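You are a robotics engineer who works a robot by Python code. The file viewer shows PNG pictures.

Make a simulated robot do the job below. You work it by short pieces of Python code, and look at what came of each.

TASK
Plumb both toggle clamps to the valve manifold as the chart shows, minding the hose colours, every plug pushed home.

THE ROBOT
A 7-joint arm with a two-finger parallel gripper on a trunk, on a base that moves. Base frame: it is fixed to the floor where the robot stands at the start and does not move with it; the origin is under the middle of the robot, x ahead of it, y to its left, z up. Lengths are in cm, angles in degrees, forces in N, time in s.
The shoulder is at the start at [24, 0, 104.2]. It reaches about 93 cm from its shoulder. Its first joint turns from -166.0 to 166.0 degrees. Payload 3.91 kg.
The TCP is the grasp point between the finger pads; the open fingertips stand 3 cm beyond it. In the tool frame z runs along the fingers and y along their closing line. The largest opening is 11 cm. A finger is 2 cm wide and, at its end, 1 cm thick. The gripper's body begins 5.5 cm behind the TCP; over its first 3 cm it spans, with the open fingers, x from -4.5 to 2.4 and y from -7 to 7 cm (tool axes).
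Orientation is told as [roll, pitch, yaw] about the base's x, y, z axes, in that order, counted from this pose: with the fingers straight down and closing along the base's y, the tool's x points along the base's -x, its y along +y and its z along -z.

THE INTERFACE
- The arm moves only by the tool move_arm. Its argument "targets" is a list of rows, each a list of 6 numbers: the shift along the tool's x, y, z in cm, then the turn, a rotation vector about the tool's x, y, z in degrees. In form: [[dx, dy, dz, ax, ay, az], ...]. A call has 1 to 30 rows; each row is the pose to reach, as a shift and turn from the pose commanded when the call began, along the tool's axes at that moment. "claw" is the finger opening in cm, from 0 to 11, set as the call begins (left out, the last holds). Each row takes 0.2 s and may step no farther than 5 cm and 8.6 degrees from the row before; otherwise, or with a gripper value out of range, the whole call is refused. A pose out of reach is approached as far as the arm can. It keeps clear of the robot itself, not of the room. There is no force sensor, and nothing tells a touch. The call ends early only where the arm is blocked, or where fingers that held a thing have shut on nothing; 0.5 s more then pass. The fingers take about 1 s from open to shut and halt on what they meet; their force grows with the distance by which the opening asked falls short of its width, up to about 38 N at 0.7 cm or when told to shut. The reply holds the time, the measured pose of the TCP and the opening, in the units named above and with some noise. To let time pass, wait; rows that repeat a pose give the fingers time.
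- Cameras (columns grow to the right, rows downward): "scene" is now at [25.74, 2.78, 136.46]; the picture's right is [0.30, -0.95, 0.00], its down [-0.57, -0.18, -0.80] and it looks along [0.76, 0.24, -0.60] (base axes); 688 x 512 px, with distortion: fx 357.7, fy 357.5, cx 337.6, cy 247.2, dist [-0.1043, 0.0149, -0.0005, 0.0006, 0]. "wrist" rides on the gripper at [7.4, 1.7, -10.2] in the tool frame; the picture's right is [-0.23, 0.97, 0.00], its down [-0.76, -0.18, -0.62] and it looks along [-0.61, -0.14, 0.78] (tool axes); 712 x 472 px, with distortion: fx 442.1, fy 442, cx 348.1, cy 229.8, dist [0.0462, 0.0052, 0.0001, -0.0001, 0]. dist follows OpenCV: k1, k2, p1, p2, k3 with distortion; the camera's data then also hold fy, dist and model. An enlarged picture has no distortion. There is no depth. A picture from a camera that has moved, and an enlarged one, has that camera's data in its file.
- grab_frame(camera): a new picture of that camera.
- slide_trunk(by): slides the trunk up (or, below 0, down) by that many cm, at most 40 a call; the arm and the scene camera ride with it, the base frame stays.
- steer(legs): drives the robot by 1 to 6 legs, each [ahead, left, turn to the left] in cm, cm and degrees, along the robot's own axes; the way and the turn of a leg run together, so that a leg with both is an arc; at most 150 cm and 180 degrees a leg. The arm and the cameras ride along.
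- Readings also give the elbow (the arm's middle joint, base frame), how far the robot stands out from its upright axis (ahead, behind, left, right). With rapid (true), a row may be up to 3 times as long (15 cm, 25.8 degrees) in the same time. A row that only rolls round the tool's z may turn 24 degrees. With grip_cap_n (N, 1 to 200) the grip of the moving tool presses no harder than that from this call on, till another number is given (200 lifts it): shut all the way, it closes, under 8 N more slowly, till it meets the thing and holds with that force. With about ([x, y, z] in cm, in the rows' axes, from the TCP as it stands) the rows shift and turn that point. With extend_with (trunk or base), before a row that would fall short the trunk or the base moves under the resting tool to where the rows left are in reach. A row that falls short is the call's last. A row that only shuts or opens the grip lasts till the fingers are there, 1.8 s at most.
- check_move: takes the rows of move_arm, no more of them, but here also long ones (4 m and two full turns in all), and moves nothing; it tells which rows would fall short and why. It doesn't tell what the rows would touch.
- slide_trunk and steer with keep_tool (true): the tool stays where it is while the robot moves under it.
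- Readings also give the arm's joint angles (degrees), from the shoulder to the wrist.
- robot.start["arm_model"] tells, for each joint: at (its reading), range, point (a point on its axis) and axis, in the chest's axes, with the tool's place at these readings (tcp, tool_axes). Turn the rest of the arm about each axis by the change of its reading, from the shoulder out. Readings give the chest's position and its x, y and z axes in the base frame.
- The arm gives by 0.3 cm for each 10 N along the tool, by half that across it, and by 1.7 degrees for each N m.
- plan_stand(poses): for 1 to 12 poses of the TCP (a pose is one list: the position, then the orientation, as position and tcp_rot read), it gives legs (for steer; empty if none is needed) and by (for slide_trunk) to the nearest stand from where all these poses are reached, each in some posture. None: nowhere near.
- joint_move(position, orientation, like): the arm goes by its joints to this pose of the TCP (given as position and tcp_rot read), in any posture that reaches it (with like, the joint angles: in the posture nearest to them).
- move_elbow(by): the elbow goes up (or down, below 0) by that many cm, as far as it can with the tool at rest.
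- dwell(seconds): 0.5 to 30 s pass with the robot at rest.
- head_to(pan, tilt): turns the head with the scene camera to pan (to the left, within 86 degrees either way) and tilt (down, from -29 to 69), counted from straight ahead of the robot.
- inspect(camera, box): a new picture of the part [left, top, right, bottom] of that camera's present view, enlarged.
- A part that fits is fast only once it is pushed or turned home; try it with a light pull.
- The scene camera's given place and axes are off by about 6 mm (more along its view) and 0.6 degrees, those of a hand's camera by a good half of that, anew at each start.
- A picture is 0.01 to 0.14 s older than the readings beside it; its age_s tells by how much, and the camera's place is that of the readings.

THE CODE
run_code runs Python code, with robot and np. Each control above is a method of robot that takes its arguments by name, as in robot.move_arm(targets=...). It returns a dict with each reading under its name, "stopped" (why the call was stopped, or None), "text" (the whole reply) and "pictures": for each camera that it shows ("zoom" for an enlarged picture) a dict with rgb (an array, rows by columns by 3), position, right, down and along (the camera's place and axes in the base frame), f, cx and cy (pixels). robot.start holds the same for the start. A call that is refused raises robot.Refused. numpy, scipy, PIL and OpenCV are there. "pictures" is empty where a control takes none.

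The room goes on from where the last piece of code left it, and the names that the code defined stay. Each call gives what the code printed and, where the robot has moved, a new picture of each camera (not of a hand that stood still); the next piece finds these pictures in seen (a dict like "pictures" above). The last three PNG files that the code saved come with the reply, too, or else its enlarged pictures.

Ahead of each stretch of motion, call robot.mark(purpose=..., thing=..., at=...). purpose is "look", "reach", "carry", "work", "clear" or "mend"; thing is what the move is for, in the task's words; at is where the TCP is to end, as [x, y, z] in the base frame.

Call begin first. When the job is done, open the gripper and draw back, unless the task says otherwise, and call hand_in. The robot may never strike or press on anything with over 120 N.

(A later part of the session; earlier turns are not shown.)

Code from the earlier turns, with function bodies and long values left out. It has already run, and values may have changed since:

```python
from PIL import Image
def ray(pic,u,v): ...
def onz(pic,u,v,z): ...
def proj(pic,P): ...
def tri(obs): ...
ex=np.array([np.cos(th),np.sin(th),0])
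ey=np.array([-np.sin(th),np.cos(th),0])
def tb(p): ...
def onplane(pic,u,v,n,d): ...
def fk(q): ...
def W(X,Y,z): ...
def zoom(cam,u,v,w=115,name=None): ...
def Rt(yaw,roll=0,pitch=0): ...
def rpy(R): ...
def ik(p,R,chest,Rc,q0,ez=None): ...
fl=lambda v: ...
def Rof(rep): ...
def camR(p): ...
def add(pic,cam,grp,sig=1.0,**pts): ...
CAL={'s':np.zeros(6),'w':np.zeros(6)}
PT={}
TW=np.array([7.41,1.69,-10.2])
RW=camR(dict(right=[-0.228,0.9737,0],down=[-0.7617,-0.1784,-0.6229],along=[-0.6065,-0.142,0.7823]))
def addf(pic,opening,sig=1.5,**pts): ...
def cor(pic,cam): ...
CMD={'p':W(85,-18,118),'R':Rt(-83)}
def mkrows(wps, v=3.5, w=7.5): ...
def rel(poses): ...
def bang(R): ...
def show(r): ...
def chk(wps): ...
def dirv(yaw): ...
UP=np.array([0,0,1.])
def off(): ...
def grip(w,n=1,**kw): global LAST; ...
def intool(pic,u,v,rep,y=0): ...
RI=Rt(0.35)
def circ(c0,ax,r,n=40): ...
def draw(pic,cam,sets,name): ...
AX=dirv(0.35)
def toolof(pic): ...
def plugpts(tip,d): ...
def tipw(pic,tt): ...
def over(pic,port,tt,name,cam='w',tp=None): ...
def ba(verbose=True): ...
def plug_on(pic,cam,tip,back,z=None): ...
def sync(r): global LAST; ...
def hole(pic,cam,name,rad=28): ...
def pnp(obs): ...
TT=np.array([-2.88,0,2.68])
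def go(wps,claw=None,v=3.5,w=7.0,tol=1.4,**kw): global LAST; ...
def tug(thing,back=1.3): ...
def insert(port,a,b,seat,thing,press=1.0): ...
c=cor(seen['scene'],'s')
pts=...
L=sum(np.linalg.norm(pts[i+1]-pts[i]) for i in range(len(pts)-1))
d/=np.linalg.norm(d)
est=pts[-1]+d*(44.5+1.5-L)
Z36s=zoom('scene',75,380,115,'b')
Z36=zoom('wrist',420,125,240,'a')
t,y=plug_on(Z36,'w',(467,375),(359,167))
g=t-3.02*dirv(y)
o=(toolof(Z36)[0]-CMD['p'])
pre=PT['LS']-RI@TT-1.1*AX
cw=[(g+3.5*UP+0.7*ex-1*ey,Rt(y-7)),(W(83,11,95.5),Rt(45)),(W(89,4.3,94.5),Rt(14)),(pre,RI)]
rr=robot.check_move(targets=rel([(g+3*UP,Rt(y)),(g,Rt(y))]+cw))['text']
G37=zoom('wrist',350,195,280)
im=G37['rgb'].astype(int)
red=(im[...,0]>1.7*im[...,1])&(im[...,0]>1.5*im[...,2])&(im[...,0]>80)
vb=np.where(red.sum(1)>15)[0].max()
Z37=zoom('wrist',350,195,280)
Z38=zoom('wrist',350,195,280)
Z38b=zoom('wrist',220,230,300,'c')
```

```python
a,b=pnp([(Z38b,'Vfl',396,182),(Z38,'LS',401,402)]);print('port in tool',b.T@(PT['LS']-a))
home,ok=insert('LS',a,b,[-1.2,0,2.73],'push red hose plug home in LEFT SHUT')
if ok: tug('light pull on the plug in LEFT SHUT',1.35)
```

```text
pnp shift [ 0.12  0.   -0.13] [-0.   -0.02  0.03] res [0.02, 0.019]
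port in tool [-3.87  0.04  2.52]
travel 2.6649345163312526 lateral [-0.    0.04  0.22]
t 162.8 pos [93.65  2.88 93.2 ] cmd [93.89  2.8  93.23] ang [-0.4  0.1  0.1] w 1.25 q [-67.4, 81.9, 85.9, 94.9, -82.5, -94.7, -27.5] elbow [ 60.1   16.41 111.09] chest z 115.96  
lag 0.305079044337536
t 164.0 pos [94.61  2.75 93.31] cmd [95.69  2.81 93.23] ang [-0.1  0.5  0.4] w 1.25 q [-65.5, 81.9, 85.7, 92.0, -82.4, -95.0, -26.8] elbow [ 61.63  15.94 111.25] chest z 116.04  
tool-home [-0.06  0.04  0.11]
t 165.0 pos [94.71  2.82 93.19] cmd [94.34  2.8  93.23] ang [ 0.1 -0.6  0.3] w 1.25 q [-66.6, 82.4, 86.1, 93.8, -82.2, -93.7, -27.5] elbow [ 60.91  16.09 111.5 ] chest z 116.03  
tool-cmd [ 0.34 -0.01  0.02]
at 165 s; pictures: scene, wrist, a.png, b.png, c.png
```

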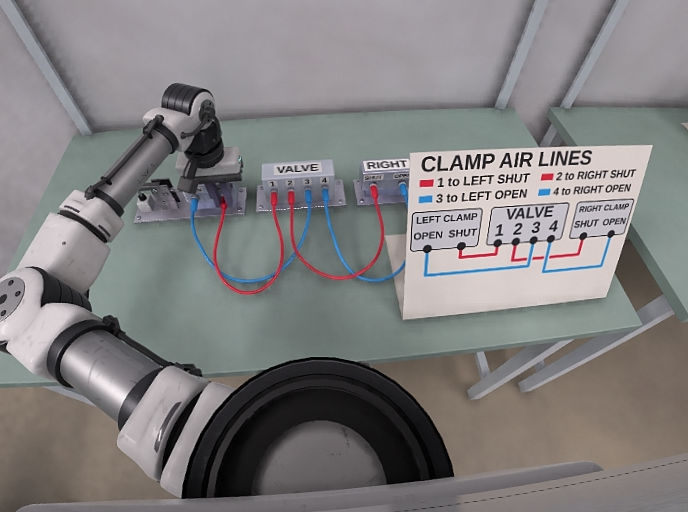

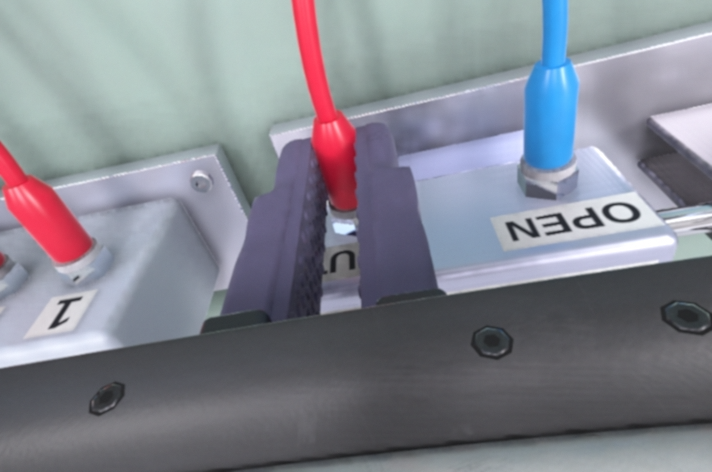

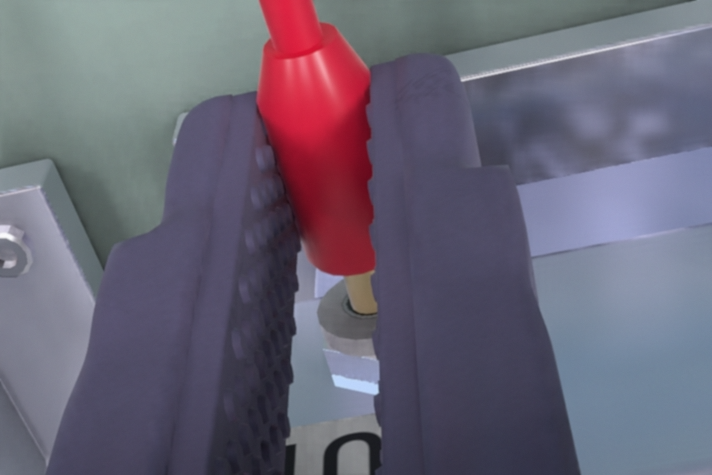

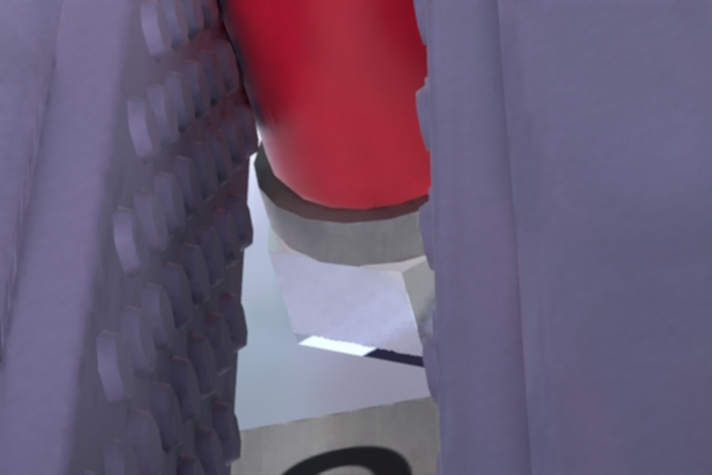

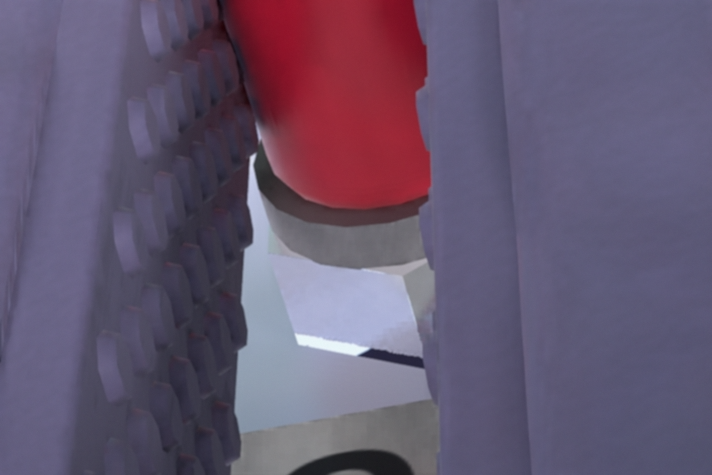

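```python
Rv=Rt(-62);camt=TW+RW@CAL['w'][:3]
pv=W(95.85,16.2,114.5)-Rv@camt;print(tb(pv))
robot.mark(purpose='clear', thing='red hose plug in LEFT SHUT', at=fl(pv))
grip(3.2)
Z39=zoom('wrist',345,215,120)
go([(CMD['p']+4*UP-0.2*AX,Rt(-3))])
go([(pv,Rv)],claw=11)
w40=robot.grab_frame(camera='wrist')['pictures']['wrist'];print(tb(cor(w40,'w')['position']))
ims=[]
for n in ('LO','LS','P1','P2'):
    u,v=proj(cor(w40,'w'),PT[n]);z=zoom('wrist',u,v,120);ims.append(z['rgb'])
Image.fromarray(np.vstack([np.hstack(ims[:2]),np.hstack(ims[2:])])).save('a.png')
Image.fromarray(Z39['rgb']).save('b.png')
```

```text
[ 97.49   9.14 104.92]
t 165.9 pos [94.26  2.94 93.05] cmd [94.34  2.8  93.23] ang [ 0.2 -0.2  0.4] w 3.24 q [-66.8, 82.4, 86.3, 94.1, -82.4, -94.1, -27.6] elbow [ 60.63  16.36 111.6 ] chest z 115.95  
t 166.8 pos [94.13  2.66 97.38] cmd [94.14  2.8  97.23] ang [ 0.2 -0.1 -3.1] w 3.24 q [-66.5, 85.0, 82.7, 94.5, -85.3, -97.7, -24.7] elbow [ 61.09  16.42 113.52] chest z 115.95  
t 169.2 pos [ 97.56   9.16 105.07] cmd [ 97.49   9.14 104.92] ang [ -0.3   0.  -62. ] w 11.02 q [-63.1, 92.9, 78.5, 77.7, -90.6, -102.1, 46.6] elbow [ 62.52  15.23 118.02] chest z 115.55  
[ 95.98  16.19 114.51]
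at 169 s; pictures: scene, wrist, a.png, b.png
```

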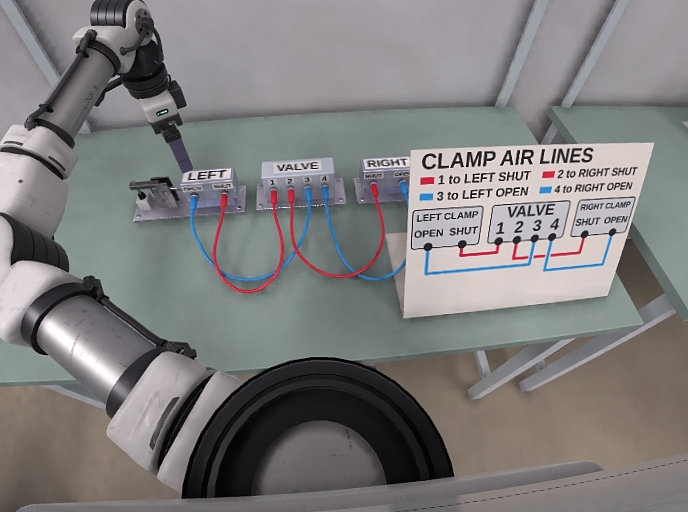

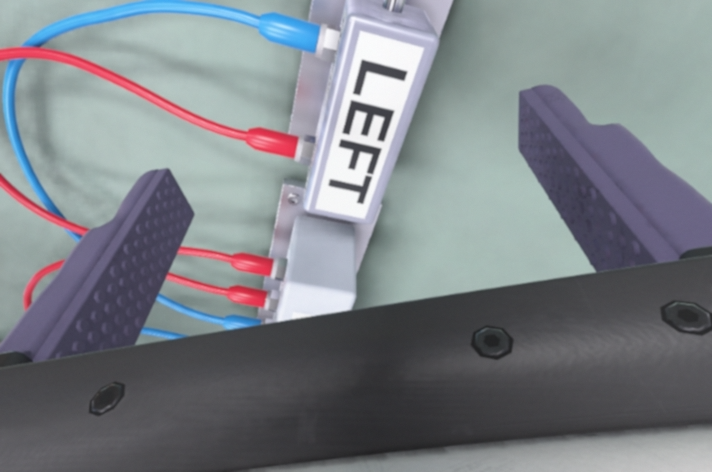

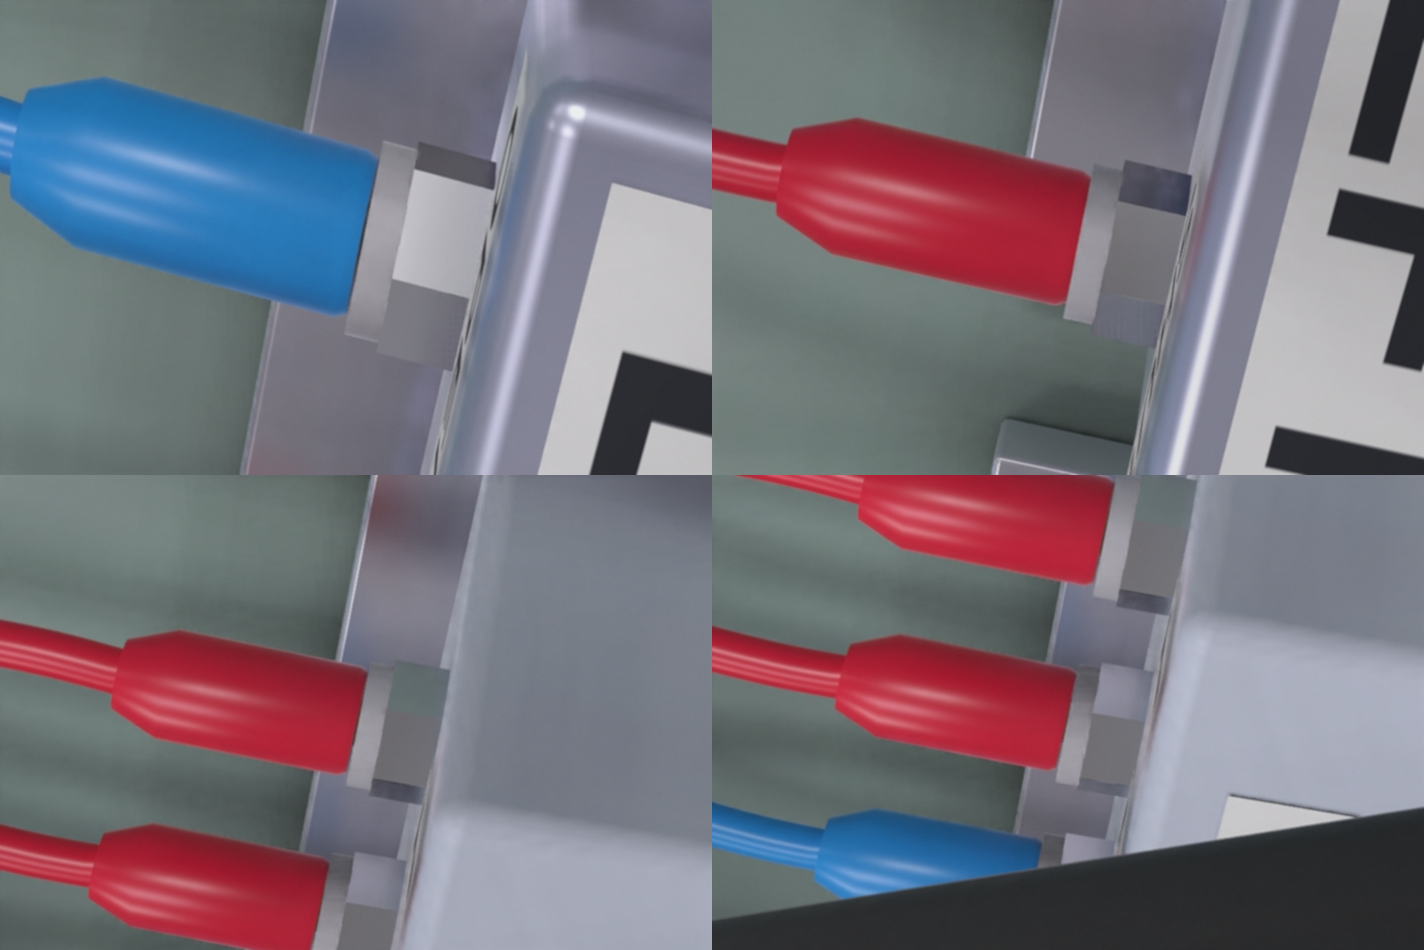

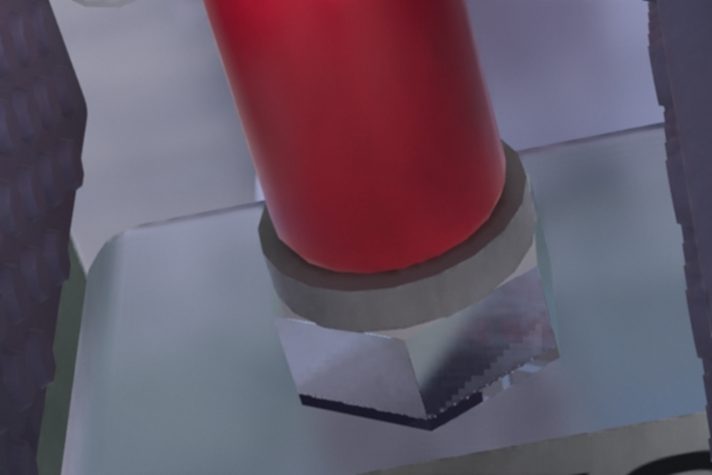

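```python
robot.mark(purpose='clear', thing='toggle clamps and hoses', at=fl(W(84,14,112)))
go([(W(84,14,112),Rv)],v=4)
zoom('scene',195,195,130,'a');zoom('scene',300,190,115,'b');zoom('scene',390,185,115,'c');
print('chart corner pred',proj(cor(robot.grab_frame(camera='scene')['pictures']['scene'],'s'),[PT['ctl'],PT['foot']]))
```

```text
t 170.7 pos [ 83.94  14.04 112.08] cmd [ 84.  14. 112.] ang [  0.2   0.  -62.1] w 11.02 q [-86.8, 105.1, 77.8, 97.1, -106.6, -99.7, 48.2] elbow [ 48.94  19.48 125.47] chest z 115.51  
chart corner pred [[410.81 148.88]
 [385.42 234.12]]
at 171 s; pictures: scene, wrist, a.png, b.png, c.png
```

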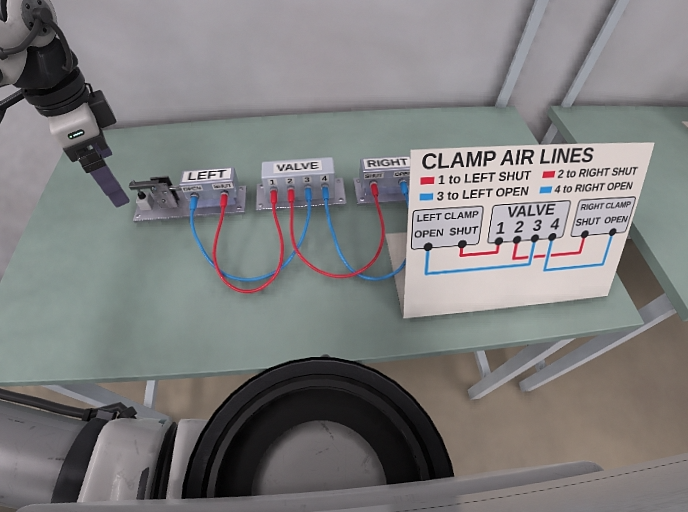

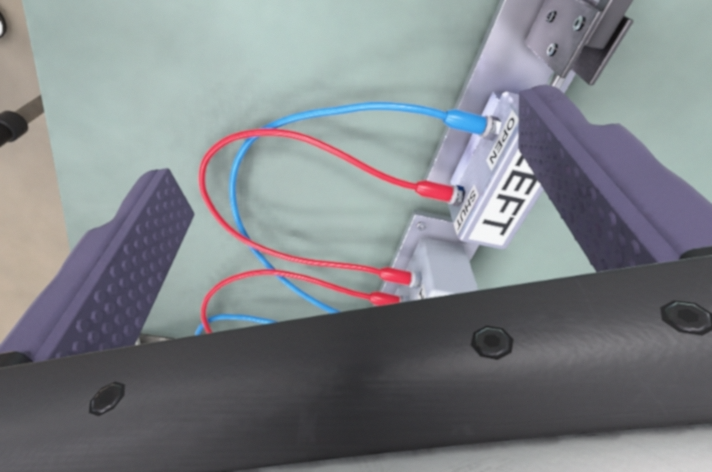

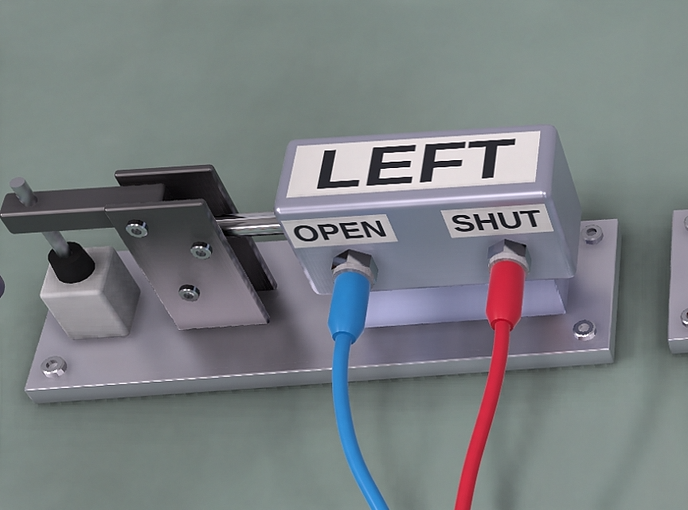

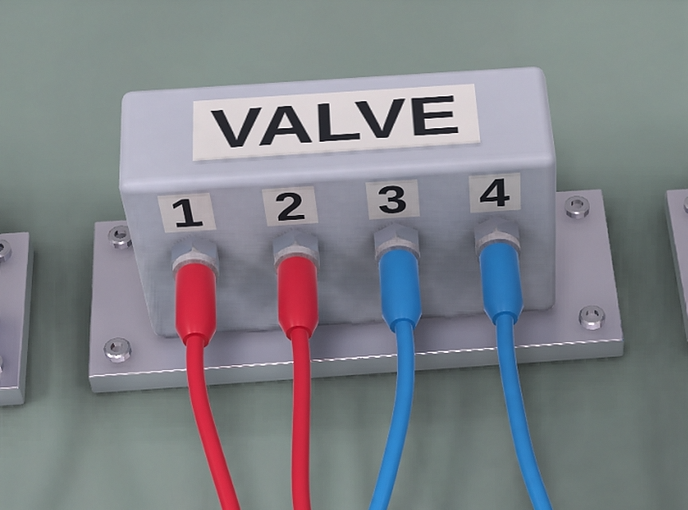

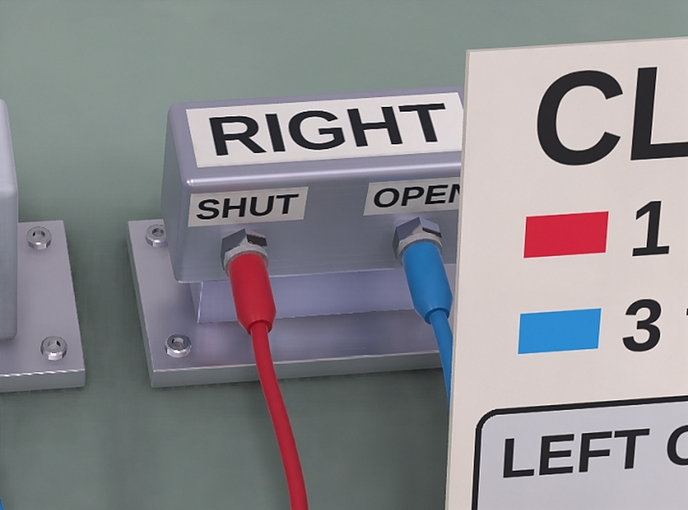

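Request:
hand_in()

```text
Handed in.
```

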